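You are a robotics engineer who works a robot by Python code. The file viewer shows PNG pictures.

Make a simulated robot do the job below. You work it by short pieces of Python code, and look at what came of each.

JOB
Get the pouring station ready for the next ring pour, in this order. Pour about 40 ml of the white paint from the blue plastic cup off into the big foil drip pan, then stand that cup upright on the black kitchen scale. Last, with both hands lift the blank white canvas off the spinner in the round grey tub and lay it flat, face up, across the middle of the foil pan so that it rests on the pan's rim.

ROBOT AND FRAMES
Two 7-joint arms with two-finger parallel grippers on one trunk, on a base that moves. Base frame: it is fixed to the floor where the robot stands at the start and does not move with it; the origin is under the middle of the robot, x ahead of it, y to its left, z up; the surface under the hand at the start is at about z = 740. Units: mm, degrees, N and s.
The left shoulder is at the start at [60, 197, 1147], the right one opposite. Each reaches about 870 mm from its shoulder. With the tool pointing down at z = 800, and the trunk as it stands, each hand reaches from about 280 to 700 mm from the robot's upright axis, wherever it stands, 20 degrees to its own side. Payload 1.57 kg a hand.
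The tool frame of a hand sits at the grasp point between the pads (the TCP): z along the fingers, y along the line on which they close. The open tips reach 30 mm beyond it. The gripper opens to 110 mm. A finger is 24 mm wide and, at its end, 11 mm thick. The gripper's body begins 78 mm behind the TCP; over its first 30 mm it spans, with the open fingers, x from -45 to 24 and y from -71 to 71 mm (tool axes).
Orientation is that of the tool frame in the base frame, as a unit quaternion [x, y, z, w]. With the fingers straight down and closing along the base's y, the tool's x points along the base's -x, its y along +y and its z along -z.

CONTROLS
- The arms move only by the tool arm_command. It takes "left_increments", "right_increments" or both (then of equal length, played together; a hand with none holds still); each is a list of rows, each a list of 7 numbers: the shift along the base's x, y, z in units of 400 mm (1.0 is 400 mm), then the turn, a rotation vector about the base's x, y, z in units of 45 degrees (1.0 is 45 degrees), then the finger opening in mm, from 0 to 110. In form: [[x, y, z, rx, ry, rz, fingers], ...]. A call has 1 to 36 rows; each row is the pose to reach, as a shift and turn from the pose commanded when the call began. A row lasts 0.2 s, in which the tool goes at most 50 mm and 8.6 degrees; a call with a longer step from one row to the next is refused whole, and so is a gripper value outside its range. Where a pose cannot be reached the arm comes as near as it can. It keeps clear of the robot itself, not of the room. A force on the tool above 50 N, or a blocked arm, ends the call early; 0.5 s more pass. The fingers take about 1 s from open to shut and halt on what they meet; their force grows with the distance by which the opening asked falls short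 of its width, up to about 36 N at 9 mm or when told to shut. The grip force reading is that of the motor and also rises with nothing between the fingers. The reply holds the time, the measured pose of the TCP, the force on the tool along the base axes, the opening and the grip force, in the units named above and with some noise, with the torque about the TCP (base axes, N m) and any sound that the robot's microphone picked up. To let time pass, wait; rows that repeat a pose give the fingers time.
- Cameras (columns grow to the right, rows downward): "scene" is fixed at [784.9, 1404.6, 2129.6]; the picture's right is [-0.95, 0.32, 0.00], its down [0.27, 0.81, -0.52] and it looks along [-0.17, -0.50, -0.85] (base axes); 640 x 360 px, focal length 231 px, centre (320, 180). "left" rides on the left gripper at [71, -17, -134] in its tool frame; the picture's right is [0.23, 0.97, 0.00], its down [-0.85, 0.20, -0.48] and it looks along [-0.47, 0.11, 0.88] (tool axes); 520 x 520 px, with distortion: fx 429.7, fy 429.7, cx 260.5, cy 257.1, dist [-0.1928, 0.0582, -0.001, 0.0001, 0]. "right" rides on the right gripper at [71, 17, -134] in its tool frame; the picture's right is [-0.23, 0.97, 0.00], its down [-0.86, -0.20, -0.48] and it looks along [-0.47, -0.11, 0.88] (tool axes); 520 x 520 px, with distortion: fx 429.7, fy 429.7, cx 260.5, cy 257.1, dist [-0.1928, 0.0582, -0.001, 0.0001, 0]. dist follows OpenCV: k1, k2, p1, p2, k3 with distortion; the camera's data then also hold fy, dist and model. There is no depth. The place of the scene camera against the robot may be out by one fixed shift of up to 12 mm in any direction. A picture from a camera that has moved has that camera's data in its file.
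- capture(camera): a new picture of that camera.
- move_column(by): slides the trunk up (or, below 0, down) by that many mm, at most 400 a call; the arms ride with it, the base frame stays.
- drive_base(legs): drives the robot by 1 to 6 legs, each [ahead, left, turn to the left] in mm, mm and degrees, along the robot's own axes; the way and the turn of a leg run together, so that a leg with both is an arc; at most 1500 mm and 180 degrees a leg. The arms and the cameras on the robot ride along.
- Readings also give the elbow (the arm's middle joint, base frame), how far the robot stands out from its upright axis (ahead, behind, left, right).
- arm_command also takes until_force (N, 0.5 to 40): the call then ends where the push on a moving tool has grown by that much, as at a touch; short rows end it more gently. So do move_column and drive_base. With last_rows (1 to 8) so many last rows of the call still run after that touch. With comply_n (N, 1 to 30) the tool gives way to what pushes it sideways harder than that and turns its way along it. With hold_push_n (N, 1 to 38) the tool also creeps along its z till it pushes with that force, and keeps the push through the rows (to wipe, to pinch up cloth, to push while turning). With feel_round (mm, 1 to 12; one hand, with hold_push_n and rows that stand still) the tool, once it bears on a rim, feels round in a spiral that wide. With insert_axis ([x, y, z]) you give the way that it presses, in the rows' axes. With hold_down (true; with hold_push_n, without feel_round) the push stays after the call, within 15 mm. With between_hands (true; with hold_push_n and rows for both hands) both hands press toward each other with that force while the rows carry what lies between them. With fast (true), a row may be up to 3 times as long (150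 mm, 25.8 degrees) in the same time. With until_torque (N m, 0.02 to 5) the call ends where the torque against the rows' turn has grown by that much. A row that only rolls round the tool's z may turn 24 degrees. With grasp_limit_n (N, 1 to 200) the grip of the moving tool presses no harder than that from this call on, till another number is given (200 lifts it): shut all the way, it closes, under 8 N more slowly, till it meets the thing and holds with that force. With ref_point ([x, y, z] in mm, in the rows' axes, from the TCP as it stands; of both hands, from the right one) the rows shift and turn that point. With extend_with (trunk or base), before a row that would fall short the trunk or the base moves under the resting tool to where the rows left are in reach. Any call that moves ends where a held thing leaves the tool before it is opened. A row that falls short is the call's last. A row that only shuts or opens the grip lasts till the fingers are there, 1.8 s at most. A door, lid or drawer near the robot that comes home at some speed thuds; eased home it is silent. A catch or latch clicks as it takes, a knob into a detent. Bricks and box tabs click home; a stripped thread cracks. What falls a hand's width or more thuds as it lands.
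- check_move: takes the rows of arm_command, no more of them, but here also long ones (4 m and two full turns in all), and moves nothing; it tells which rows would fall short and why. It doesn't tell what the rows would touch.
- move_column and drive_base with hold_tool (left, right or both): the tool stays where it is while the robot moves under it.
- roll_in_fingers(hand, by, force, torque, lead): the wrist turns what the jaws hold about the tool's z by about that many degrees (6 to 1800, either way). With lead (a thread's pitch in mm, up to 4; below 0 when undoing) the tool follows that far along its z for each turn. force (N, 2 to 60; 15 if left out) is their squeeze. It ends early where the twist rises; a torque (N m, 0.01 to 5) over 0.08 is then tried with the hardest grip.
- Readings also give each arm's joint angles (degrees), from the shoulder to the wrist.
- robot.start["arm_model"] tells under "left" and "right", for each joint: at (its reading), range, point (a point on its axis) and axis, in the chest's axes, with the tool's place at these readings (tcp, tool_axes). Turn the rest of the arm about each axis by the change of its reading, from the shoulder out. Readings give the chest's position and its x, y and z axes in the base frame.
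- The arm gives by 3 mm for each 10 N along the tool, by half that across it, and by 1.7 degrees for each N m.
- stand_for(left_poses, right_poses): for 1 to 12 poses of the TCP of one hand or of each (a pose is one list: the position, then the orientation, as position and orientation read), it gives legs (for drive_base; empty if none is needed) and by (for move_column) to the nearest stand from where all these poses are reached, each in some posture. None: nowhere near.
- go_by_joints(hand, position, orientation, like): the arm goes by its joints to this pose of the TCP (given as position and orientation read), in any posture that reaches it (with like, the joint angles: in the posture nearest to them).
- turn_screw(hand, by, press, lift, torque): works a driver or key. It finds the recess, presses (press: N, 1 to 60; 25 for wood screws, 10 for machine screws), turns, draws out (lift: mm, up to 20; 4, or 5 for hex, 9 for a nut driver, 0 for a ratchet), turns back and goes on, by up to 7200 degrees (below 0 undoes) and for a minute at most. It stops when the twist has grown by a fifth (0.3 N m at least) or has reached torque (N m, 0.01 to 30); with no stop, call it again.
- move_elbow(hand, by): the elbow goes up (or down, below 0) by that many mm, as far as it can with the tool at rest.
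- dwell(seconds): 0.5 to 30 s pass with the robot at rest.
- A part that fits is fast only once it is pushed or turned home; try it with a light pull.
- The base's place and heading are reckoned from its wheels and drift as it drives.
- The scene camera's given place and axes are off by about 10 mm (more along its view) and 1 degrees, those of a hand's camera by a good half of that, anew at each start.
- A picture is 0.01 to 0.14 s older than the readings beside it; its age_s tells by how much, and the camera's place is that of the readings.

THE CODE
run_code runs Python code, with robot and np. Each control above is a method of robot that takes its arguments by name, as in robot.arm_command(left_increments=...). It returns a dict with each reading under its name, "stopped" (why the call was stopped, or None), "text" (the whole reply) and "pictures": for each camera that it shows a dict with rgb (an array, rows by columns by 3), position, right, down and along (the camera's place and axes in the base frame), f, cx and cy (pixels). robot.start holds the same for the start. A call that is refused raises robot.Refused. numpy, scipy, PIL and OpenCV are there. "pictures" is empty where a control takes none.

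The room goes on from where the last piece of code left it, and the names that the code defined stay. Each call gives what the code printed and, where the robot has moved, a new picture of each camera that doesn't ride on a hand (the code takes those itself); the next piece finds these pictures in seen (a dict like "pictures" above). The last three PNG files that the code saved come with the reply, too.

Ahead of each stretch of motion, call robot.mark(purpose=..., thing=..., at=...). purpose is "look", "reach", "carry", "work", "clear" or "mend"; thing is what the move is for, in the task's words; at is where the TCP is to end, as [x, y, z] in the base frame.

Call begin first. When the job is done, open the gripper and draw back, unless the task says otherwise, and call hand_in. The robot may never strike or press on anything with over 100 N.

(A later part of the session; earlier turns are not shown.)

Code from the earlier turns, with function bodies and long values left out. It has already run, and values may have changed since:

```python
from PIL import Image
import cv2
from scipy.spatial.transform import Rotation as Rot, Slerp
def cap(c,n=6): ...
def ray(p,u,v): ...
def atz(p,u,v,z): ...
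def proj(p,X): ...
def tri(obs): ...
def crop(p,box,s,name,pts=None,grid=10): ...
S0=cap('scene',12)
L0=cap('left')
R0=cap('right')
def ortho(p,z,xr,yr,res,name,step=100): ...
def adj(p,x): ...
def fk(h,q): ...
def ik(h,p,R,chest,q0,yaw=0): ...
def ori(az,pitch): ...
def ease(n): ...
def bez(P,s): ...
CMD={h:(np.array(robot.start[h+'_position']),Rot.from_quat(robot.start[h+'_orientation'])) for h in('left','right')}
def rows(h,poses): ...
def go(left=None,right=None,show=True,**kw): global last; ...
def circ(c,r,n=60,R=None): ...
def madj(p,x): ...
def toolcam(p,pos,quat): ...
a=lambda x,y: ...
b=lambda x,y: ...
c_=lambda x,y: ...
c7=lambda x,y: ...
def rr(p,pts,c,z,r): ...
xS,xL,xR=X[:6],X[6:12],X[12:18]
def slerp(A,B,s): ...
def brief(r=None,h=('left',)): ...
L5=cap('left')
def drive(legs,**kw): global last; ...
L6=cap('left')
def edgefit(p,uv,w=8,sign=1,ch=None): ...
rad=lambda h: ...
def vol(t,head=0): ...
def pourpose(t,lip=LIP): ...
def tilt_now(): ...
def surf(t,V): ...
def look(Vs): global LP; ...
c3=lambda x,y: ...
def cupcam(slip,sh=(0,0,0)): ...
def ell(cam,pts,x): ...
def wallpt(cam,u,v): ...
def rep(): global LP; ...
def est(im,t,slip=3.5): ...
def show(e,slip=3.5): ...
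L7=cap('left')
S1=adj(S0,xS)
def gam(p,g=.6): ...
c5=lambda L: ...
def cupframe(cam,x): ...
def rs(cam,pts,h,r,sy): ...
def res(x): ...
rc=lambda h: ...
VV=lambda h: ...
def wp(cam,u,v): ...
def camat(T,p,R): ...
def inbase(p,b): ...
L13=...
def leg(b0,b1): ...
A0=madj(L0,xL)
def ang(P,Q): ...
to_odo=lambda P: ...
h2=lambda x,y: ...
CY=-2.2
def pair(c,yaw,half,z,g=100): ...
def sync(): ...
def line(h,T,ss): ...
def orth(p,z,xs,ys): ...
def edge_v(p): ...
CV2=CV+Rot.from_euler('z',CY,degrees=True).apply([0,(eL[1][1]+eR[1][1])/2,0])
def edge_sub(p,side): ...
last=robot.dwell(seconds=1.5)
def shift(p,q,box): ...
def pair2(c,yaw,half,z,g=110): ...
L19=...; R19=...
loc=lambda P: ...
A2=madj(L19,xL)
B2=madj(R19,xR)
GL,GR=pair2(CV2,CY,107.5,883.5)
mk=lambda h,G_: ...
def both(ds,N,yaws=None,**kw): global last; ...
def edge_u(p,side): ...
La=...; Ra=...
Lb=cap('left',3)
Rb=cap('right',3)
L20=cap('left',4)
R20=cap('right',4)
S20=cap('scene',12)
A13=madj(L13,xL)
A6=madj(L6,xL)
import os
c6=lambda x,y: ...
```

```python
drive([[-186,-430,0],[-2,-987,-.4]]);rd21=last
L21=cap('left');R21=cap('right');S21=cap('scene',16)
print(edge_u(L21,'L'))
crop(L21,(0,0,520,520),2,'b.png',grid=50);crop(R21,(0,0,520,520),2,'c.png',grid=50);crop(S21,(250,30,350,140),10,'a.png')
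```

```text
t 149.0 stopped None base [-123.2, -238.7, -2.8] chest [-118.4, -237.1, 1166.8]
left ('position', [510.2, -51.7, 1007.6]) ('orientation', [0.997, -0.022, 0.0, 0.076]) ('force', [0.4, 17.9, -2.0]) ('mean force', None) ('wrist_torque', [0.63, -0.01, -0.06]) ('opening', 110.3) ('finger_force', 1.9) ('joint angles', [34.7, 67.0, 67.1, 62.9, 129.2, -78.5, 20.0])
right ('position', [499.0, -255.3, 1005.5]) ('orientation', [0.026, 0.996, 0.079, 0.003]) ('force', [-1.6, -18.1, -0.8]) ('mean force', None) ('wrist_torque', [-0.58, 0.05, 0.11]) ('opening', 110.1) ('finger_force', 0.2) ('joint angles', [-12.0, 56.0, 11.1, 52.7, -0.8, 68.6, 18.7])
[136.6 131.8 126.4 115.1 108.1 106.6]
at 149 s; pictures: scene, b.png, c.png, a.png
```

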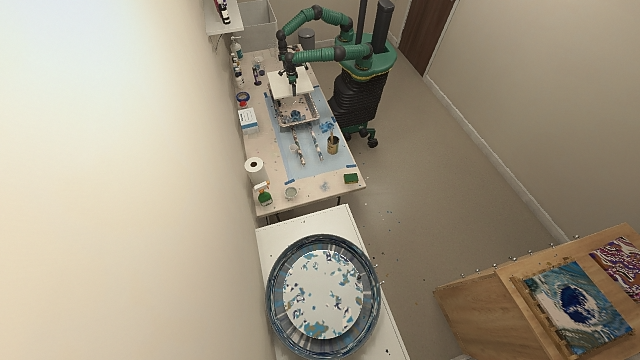

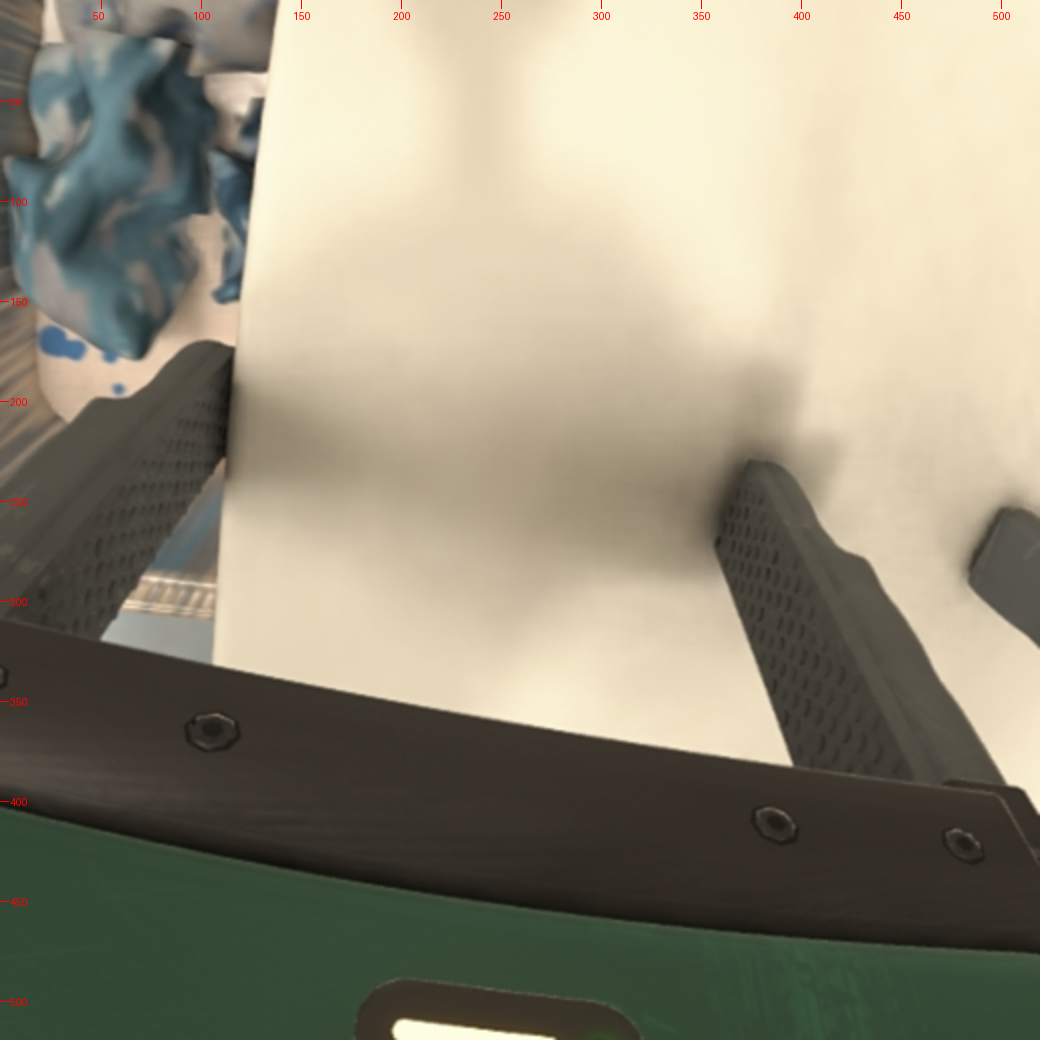

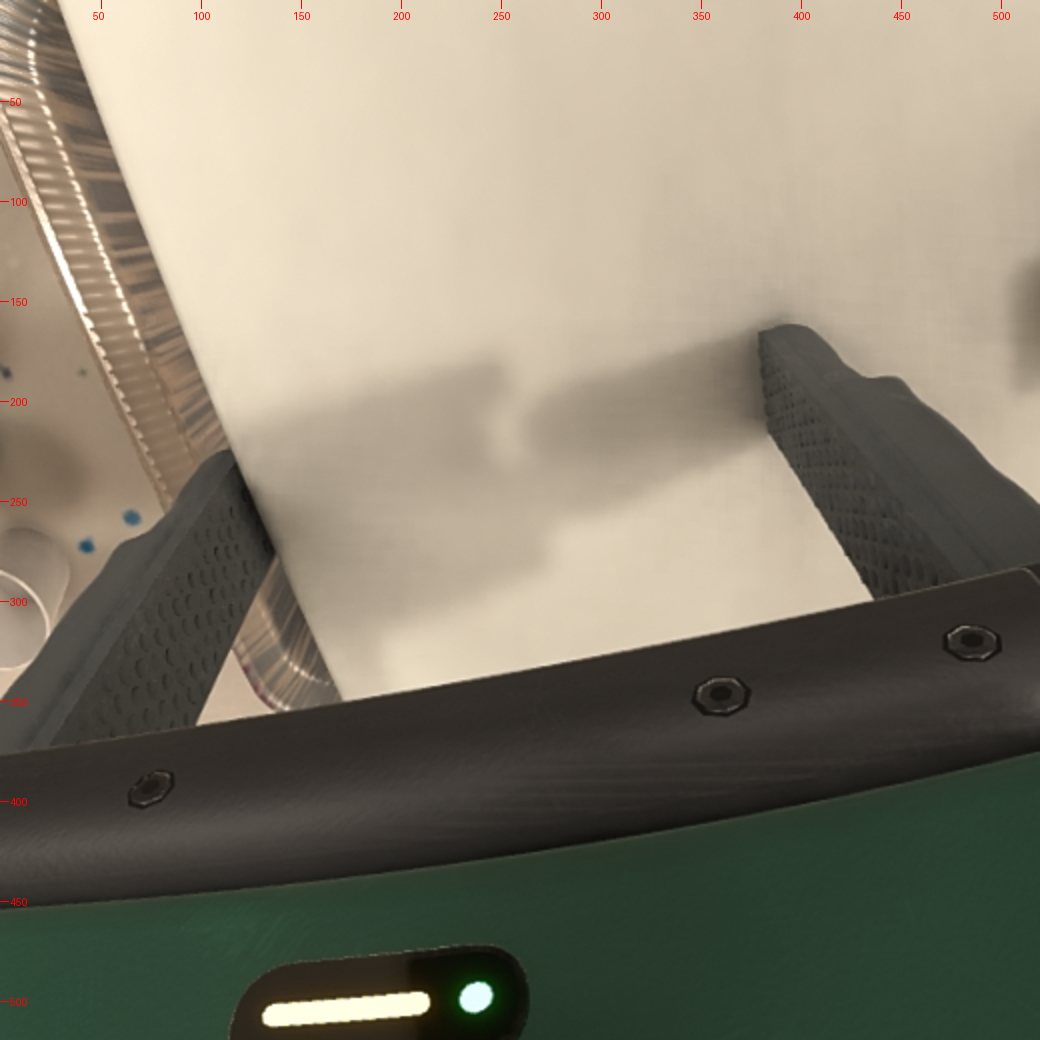

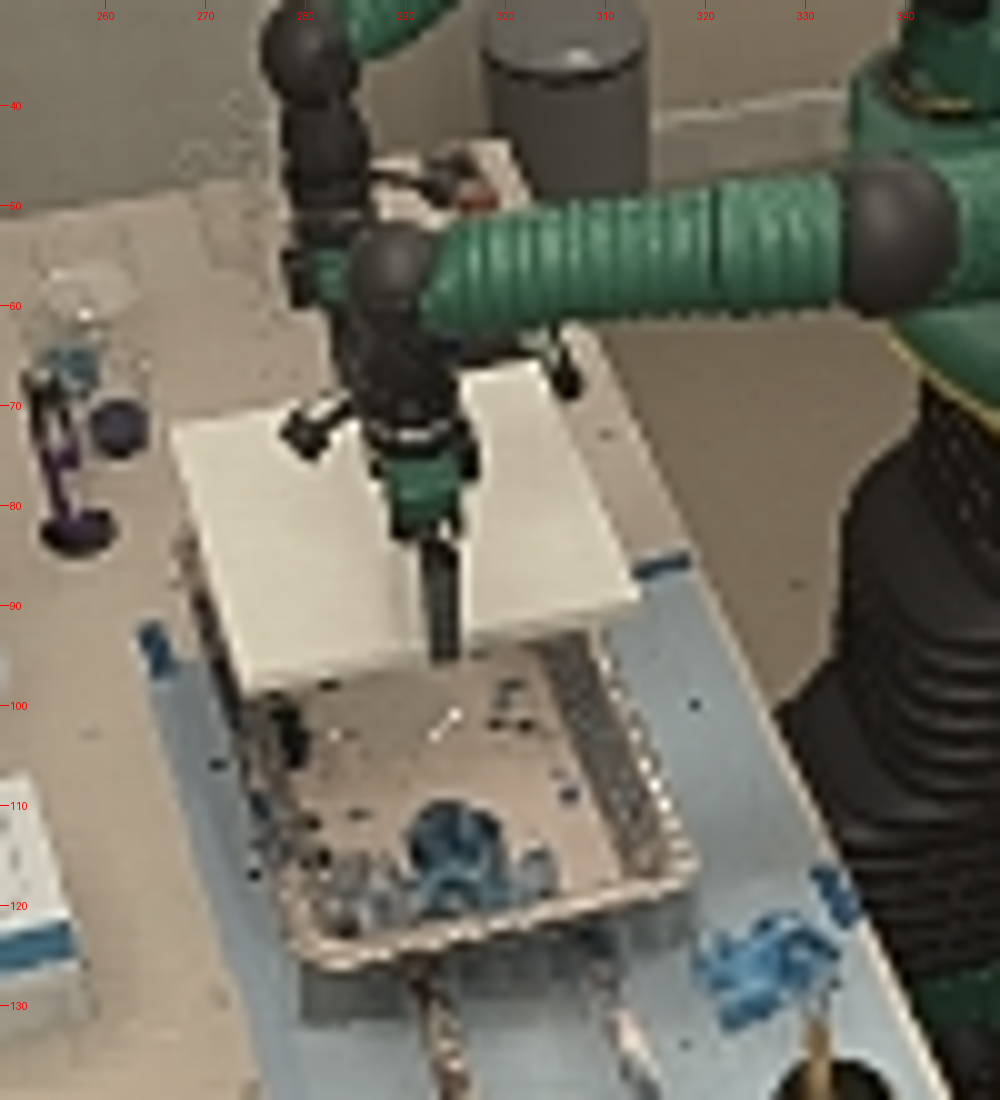

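```python
A2=madj(L21,xL);B2=madj(R21,xR)
M=(np.array(last['left_position'])+last['right_position'])/2;M[2]=0
cyaw=np.mean([ang(atz(A2,*h2(277,3),981),atz(A2,*h2(213,660),981)),ang(atz(B2,*h2(60,3),980),atz(B2,*h2(341,697),980))]);print(M,cyaw)
loc=lambda P:Rot.from_euler('z',-cyaw,degrees=True).apply(P-M)
for z in(835,840):
    print(z,'near rim outer',[loc(atz(A2,*h2(*q),z)) for q in((130,610),(212,618))],'inner',loc(atz(A2,*h2(180,579),z)))
    E=[loc(atz(B2,*h2(*q),z)) for q in((0,130),(80,330),(163,515),(235,657))]
    print('end rim',E,ang(E[0],E[2]),'far corner',loc(atz(B2,*h2(285,711),z)),'inner far',loc(atz(B2,*h2(328,683),z)))
print('dots',loc(atz(B2,*h2(132,517),738)),loc(atz(B2,*h2(87,546),738)),loc(atz(B2,*h2(82,372),738)))
A0r=madj(R0,xR);print('dots true',atz(A0r,*h2(391,358),738),atz(A0r,*h2(350,378),738),atz(A0r,*h2(374,236),738))
print('blue',loc(atz(A2,*h2(118,389),765)),atz(A0,*h2(29,215),765))
c10=lambda x,y:(250+x/10-.5,30+y/10-.5)
C=np.array([atz(S1,*c10(*q),981) for q in((170,430),(535,360),(640,598),(243,693))]);print(C,C.mean(0),[round(ang(C[i],C[(i+1)%4]),1) for i in range(4)])
print('pan L13',[atz(A13,*h2(*q),839) for q in((236,665),(305,190),(470,103),(950,255),(1018,380),(897,645))])
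```

```text
[ 504.6 -153.5    0. ] -2.630482890950038
835 near rim outer [array([-162.8,  210.5,  835. ]), array([-162. ,  175.3,  835. ])] inner [-143.4  189.5  835. ]
end rim [array([-101.2, -226.1,  835. ]), array([ -29.2, -227.8,  835. ]), array([  48.4, -228.7,  835. ]), array([ 120.3, -228.3,  835. ])] -0.9969620729999775 far corner [ 155.1 -219.1  835. ] inner far [ 146.6 -195.4  835. ]
840 near rim outer [array([-158.9,  209.4,  840. ]), array([-158.1,  174.7,  840. ])] inner [-139.8  188.8  840. ]
end rim [array([-100.8, -224.1,  840. ]), array([ -29.8, -225.7,  840. ]), array([  46.5, -226.6,  840. ]), array([ 117.2, -226.2,  840. ])] -0.9969620730000059 far corner [ 151.4 -217.2  840. ] inner far [ 143.1 -193.9  840. ]
dots [  82.  -284.2  738. ] [  89.9 -314.5  738. ] [   3.3 -274.9  738. ]
dots true [ 582.5 -434.5  738. ] [ 589.1 -464.7  738. ] [ 504.7 -422.2  738. ]
blue [-92.8 233.3 765. ] [463.4 102.8 765. ]
[[ 655.  -295.3  981. ]
 [ 356.2 -291.9  981. ]
 [ 363.7   11.   981. ]
 [ 667.5   19.5  981. ]] [ 510.6 -139.2  981. ] [np.float64(-0.7), np.float64(-1.4), np.float64(1.6), np.float64(-2.3)]
pan L13 [array([673.3, -92.7, 839. ]), array([ 668. , -323.6,  839. ]), array([ 610.4, -369.5,  839. ]), array([ 400., -362.,  839.]), array([ 344.5, -318.8,  839. ]), array([ 346.4, -173.8,  839. ])]
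at 149 s; pictures: none, as the robot has not moved
```

```python
d=Rot.from_euler('z',cyaw,degrees=True).apply([3,37,0])
robot.mark(purpose='carry',thing='blank white canvas',at=(np.array(last['right_position'])+d+[0,0,-126]).tolist())
ss=ease(14);f=lambda s:1-(1-s)**2
both([d*f(s)+[0,0,-113*s] for s in ss],18,yaws=[-.8*f(s) for s in ss]);rd22=last
L22=cap('left');R22=cap('right');S22=cap('scene',16)
print(edge_u(L22,'L'))
Image.fromarray(np.concatenate([L22['rgb'][:370],R22['rgb'][:370]],1)).resize((1560,555),Image.BICUBIC).save('c.png')
crop(S22,(250,55,335,140),12,'a.png');ortho(adj(S22,xS),868,(320,720),(-420,250),.5,'b.png',50)
```

```text
t 152.4 stopped None base [-123.2, -238.3, -2.8] chest [-117.3, -233.1, 1165.3]
left ('position', [516.1, -10.8, 894.2]) ('orientation', [0.997, -0.029, -0.002, 0.078]) ('force', [1.1, 18.1, -0.9]) ('mean force', None) ('wrist_torque', [0.65, -0.08, -0.03]) ('opening', 110.3) ('finger_force', 2.2) ('joint angles', [35.8, 78.0, 62.1, 60.6, 124.1, -70.1, 14.4])
right ('position', [502.4, -215.5, 893.2]) ('orientation', [0.032, 0.996, 0.08, 0.002]) ('force', [-0.9, -18.4, -2.2]) ('mean force', None) ('wrist_torque', [-0.61, 0.04, 0.08]) ('opening', 110.1) ('finger_force', 0.1) ('joint angles', [-16.1, 69.5, 10.1, 47.6, -1.0, 59.7, 20.8])
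["left joints allow a turn about the tool's z of: [190.0, -170.0]", "right joints allow a turn about the tool's z of: [160.0, -210.0]"]
[136.9 131.9 126.5 115.2 108.8 106.7]
at 152 s; pictures: scene, c.png, a.png, b.png
```

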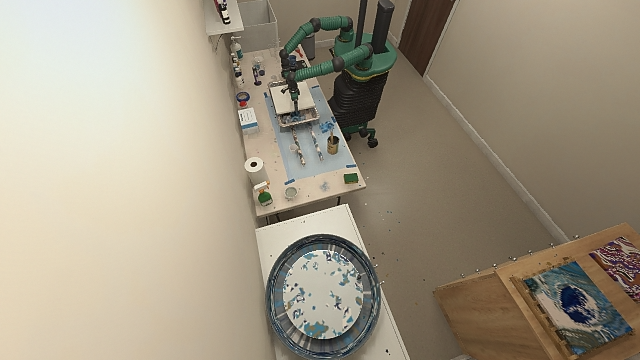

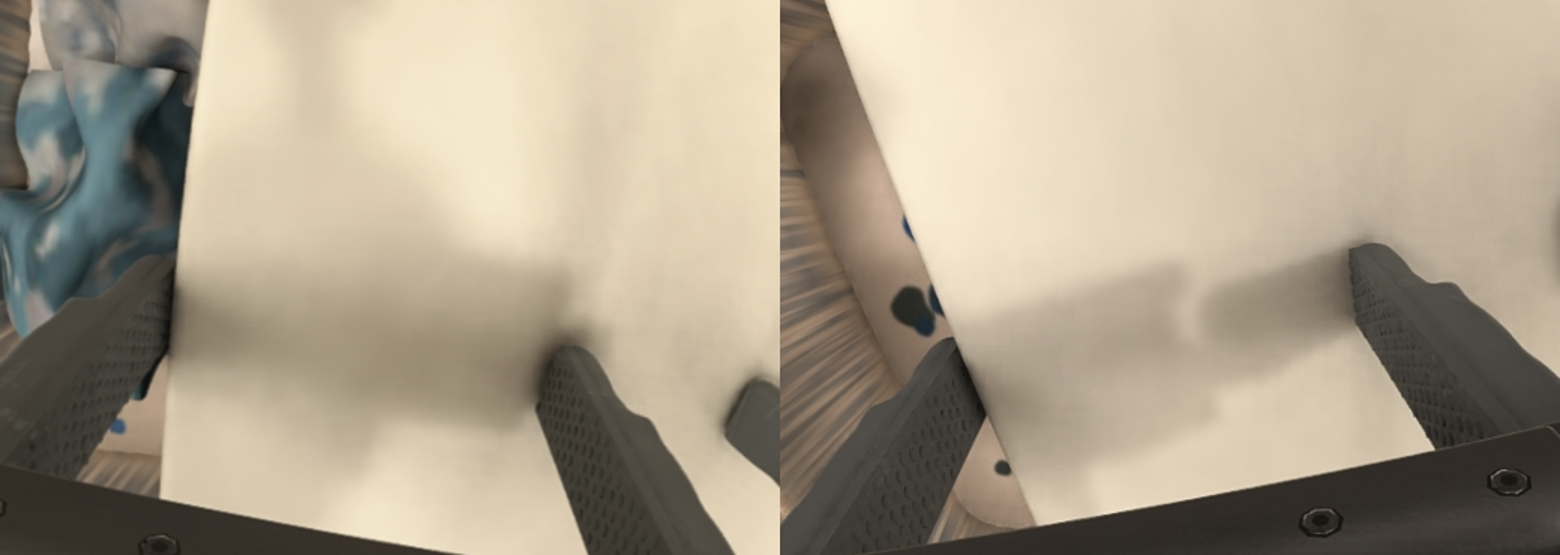

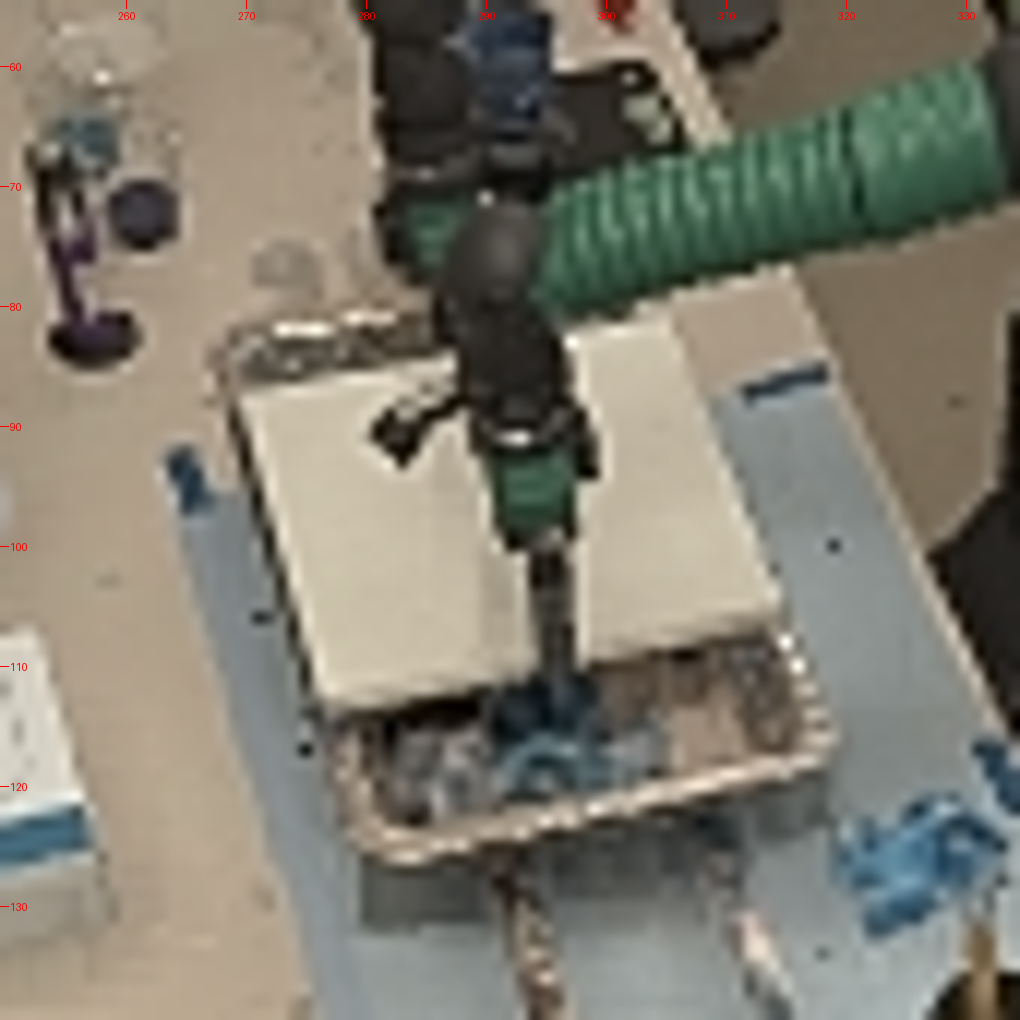

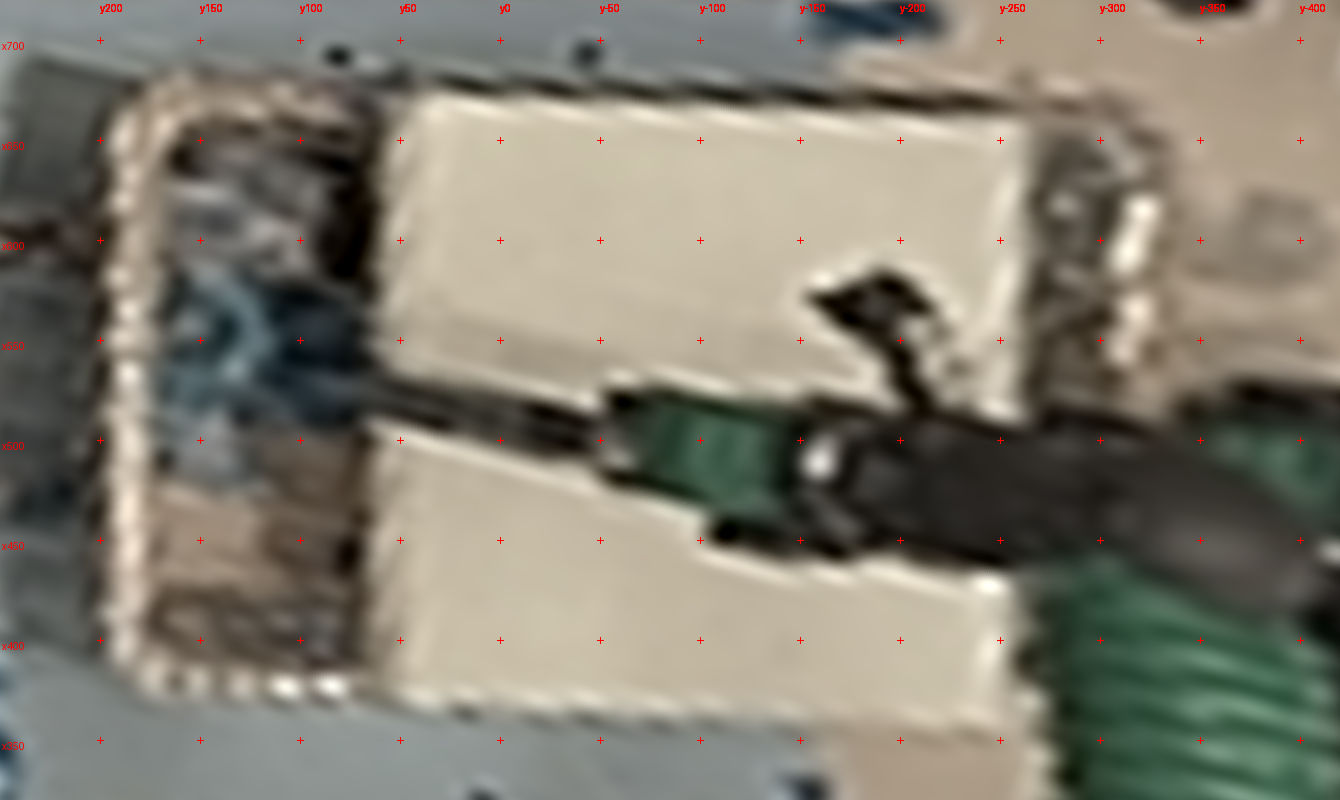

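```python
A2=madj(L22,xL);B2=madj(R22,xR)
M=(np.array(last['left_position'])+last['right_position'])/2;M[2]=0
cyaw=np.mean([ang(atz(A2,*h2(277,3),868),atz(A2,*h2(213,660),868)),ang(atz(B2,*h2(60,3),868),atz(B2,*h2(341,697),868))]);print(M,cyaw)
zf=tri([(A13,*h2(657,318)),(A0r,*h2(572,190))])[0][2];print('floor',zf)
panloc=lambda P:Rot.from_euler('z',1.3,degrees=True).apply(P-[510.5,-103,0])
e=[]
for u,v in(((86.5,203),h2(657,318)),((148.5,311.5),h2(484,291))):
    a1=loc(atz(B2,*u,762));a2=panloc(atz(A13,*v,762));print(a1,a2);e.append(a1-a2)
e=np.mean(e,0);print(e)
if abs(e[0])<5:
    d=Rot.from_euler('z',cyaw,degrees=True).apply([(e[0]+1)/2,0,0])
    zs=[2,4.5,7,9,10.5,12,13,14,15,16,17,18,19,20,21,22]
    both([d*min(1,z/7)-[0,0,z] for z in zs],18,until_force=2.2);rd23=last
    L23=cap('left',3);S23=cap('scene',16);print(edge_u(L23,'L'))
    crop(S23,(250,55,335,140),12,'a.png')
```

```text
[ 509.2 -113.2    0. ] -3.261844506883161
floor 775.6686621303922
[  -0.8 -197.4  762. ] [  -6.5 -189.5  762. ]
[  90.1 -188.4  762. ] [  81.8 -181.1  762. ]
[ 7.  -7.7  0. ]
at 152 s; pictures: none, as the robot has not moved
```

```python
d=Rot.from_euler('z',cyaw,degrees=True).apply([1.5,0,0])
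zs=[2,4.5,7,9,10.5,12,13,14,15,16,17,18,19,20,21,22]
both([d*min(1,z/7)-[0,0,z] for z in zs],18,until_force=2.2);rd23=last
L23=cap('left',3);S23=cap('scene',16);print(edge_u(L23,'L'))
crop(S23,(250,55,335,140),12,'a.png')
```

```text
t 153.7 stopped stopped in row 5 (right hand): the force on the tool changed by as much as was asked; the commanded pose now lies on the row's line, as far along as the tool got base [-123.2, -238.3, -2.8] chest [-117.6, -233.1, 1165.3]
left ('position', [517.5, -9.9, 888.6]) ('orientation', [0.997, -0.029, -0.002, 0.076]) ('force', [0.1, 0.7, -0.4]) ('mean force', None) ('wrist_torque', [0.01, 0.0, -0.03]) ('opening', 109.6) ('finger_force', 0.2) ('joint angles', [35.2, 78.7, 61.6, 59.7, 123.8, -69.8, 14.1])
right ('position', [504.7, -215.1, 886.9]) ('orientation', [0.031, 0.997, 0.076, 0.001]) ('force', [-0.1, 0.3, 0.4]) ('mean force', None) ('wrist_torque', [0.01, -0.04, 0.0]) ('opening', 110.0) ('finger_force', 0.0) ('joint angles', [-16.5, 70.9, 9.7, 45.9, -1.2, 60.3, 20.9])
["left joints allow a turn about the tool's z of: [190.0, -170.0]", "right joints allow a turn about the tool's z of: [160.0, -210.0]", "stopped in row 5 (right hand): the force on the tool changed by as much as was asked; the commanded pose now lies on the row's line, as far along as the tool got"]
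[138.6 133.8 128.2 117.3 110.2 108.2]
at 154 s; pictures: scene, a.png
```

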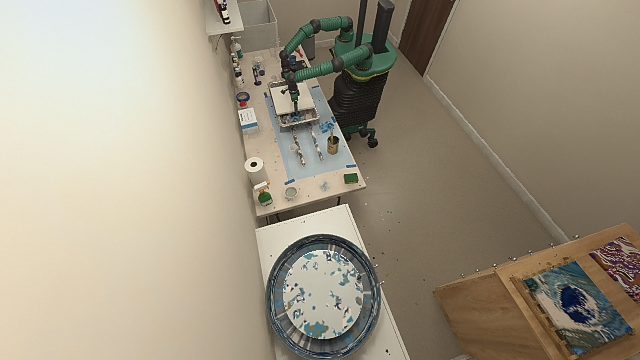

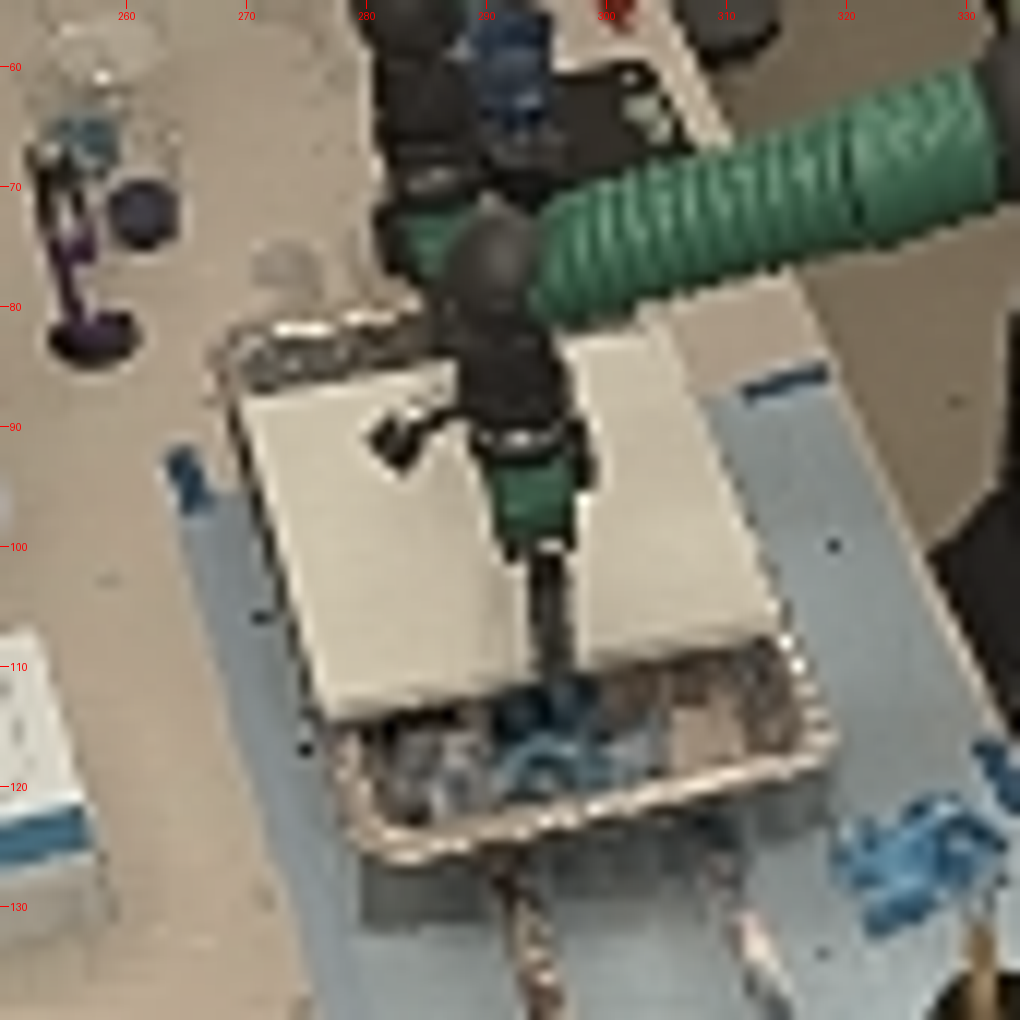

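```python
sync();Y=Rot.from_euler('z',cyaw,degrees=True)
P_={}
for h,sg in(('left',1),('right',-1)):
    p,R=CMD[h];P_[h]=[(bez([p,p+Y.apply([0,sg*32,6]),p+Y.apply([-10,sg*55,90]),p+Y.apply([-60,sg*70,215])],s),R,110) for s in ease(13)]
robot.mark(purpose='clear',thing='blank white canvas',at=P_['right'][-1][0].tolist())
ck=robot.check_move(left_increments=rows('left',P_['left']),right_increments=rows('right',P_['right']))['text'];print(ck)
if 'every row' in ck:
    go(left=P_['left'],right=P_['right'],show=False);brief(h=('left','right'))
    L24=cap('left');R24=cap('right');S24=cap('scene',16)
    crop(L24,(0,0,520,520),2,'b.png',grid=50);crop(R24,(0,0,520,520),2,'c.png',grid=50)
    Image.fromarray(np.concatenate([S0['rgb'][25:225,220:380],S24['rgb'][25:225,220:380]],1)).resize((1600,1000),Image.BICUBIC).save('a.png')
```

```text
every row is in reach
t 156.8 stopped None base [-123.3, -238.3, -2.8] chest [-118.1, -233.3, 1164.4]
left ('position', [461.5, 64.1, 1102.8]) ('orientation', [0.997, -0.029, -0.002, 0.078]) ('force', [0.7, 0.1, 0.5]) ('mean force', None) ('wrist_torque', [0.01, 0.0, -0.01]) ('opening', 109.5) ('finger_force', 0.2) ('joint angles', [51.1, 57.7, 73.4, 65.3, 134.7, -88.6, 8.7])
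right ('position', [439.7, -283.2, 1103.0]) ('orientation', [0.031, 0.996, 0.079, 0.002]) ('force', [0.0, 0.4, 0.7]) ('mean force', None) ('wrist_torque', [0.0, -0.04, 0.0]) ('opening', 110.0) ('finger_force', 0.1) ('joint angles', [-8.0, 36.0, 11.7, 70.8, 1.8, 70.7, 17.7])
["left joints allow a turn about the tool's z of: [190.0, -170.0]", "right joints allow a turn about the tool's z of: [160.0, -220.0]"]
at 157 s; pictures: scene, b.png, c.png, a.png
```

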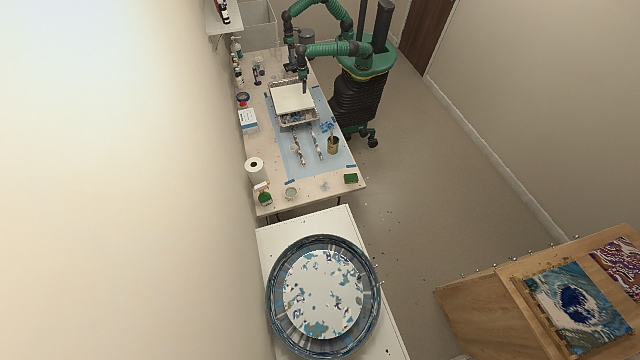

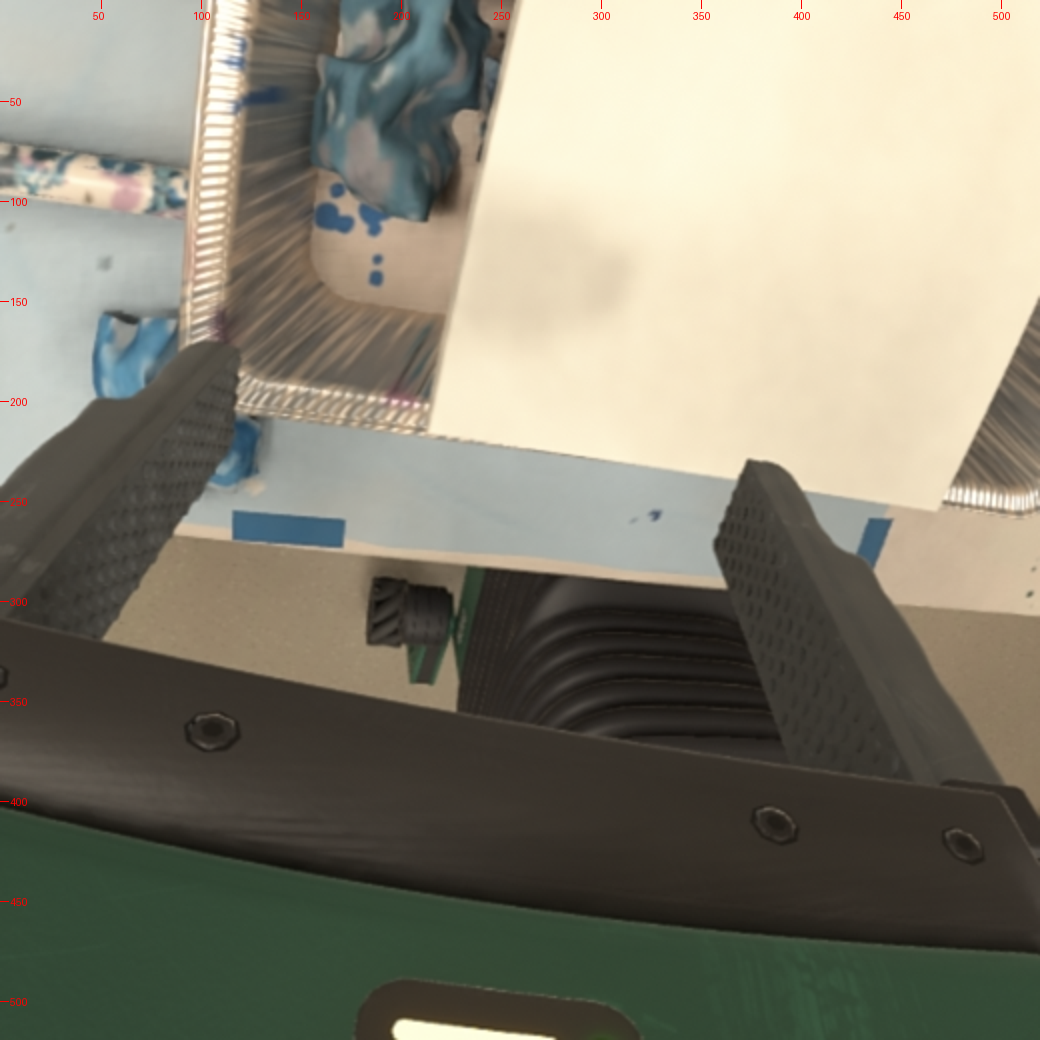

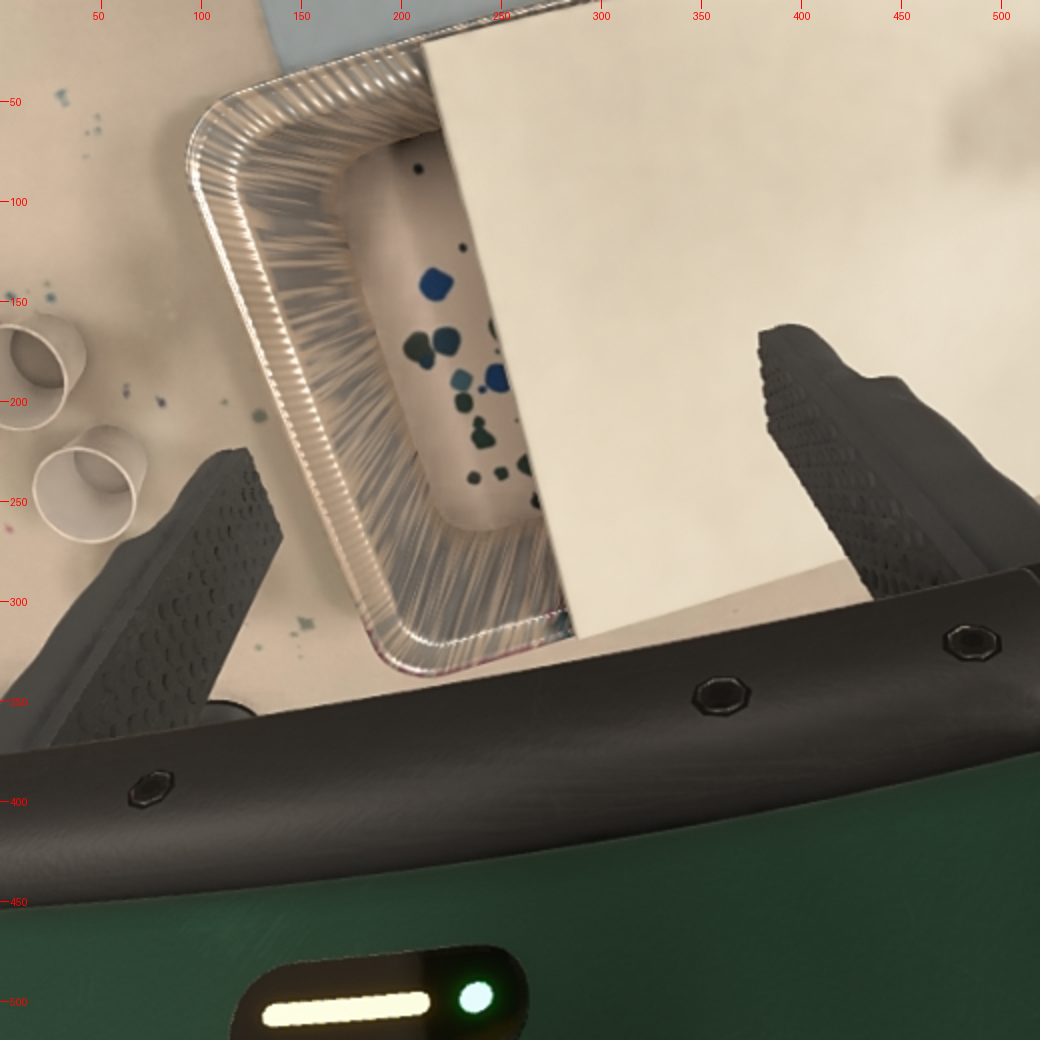

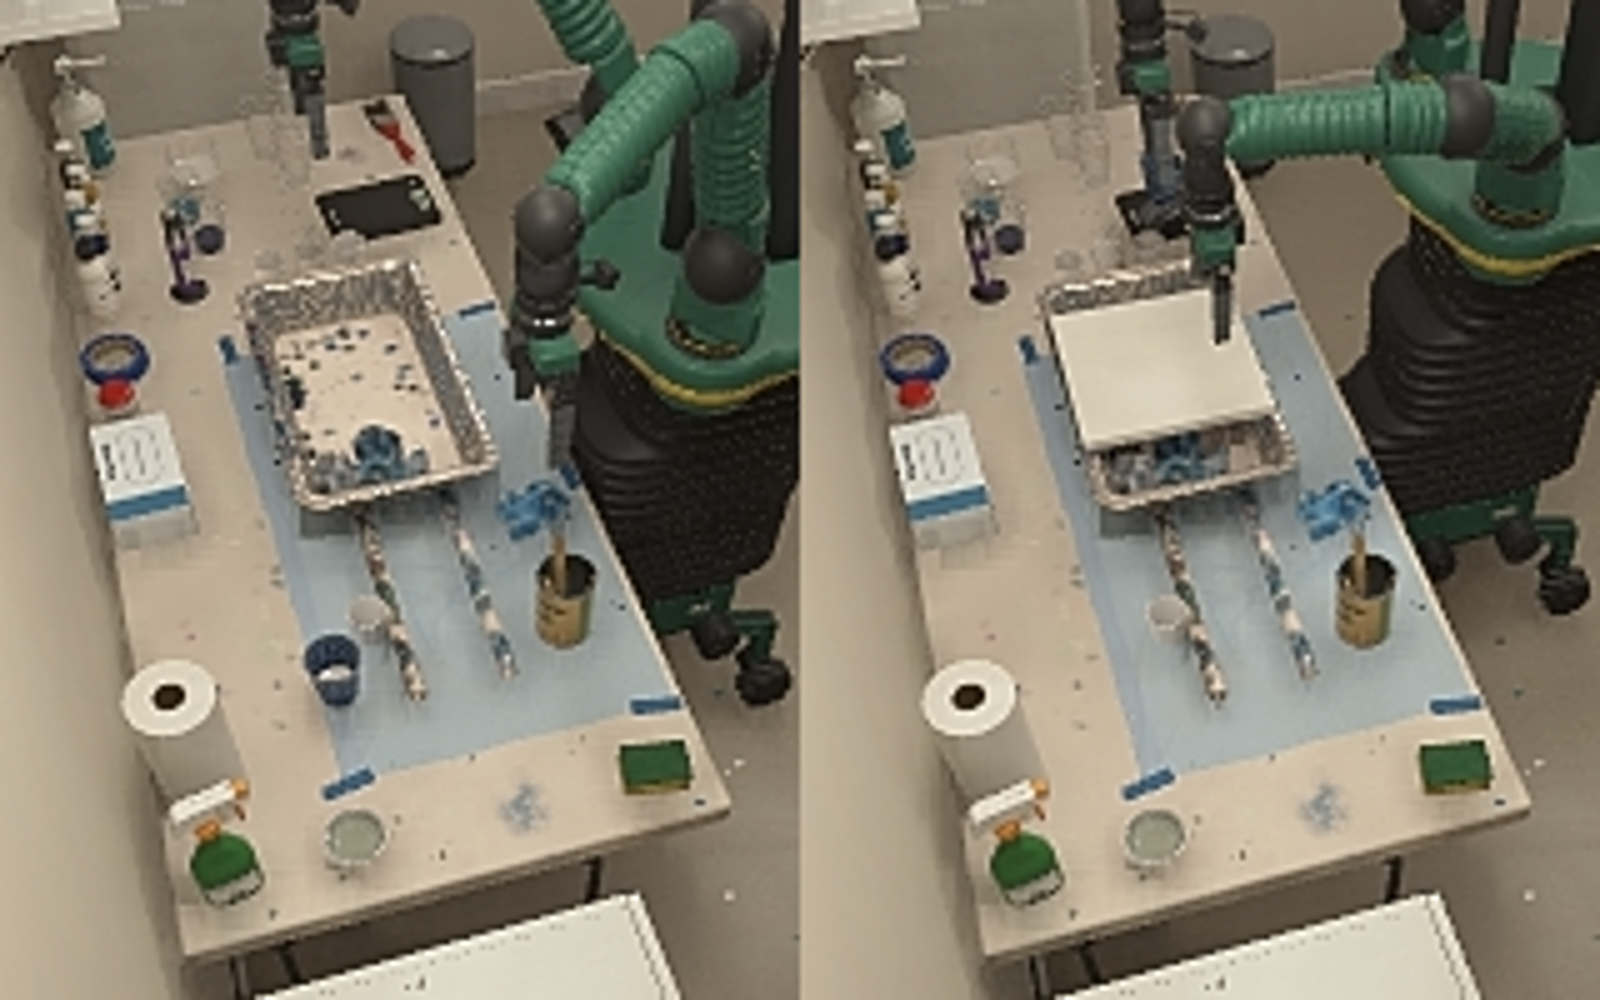

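```python
A2=madj(L24,xL);B2=madj(R24,xR)
print('corner',tri([(A2,*h2(936,511)),(B2,*h2(424,43))]))
print('canvas',[loc(atz(A2,*h2(*q),859)) for q in((434,435),(936,511))],[loc(atz(B2,*h2(*q),859)) for q in((425,43),(581,639))])
print('rim near',loc(atz(A2,*h2(420,435),842)),loc(atz(B2,*h2(415,33),842)),'far',loc(atz(B2,*h2(570,639),842)),'ends',loc(atz(A2,*h2(188,200),842)),loc(atz(B2,*h2(270,400),842)))
```

```text
corner (array([ 349.2, -255.4,  859.6]), [array([ 1.3, -1.6]), array([ 0.3, -3.1])])
canvas [array([-155.4,  150.1,  859. ]), array([-154.3, -150.9,  859. ])] [array([-149.3, -151.6,  859. ]), array([ 156.4, -151.6,  859. ])]
rim near [-164.2  154.5  842. ] [-155.2 -153.4  842. ] far [ 166.9 -156.6  842. ] ends [-67.6 276.7 842. ] [ -17.3 -265.6  842. ]
at 157 s; pictures: none, as the robot has not moved
```

Request:
hand_in()

```text
Handed in.
```

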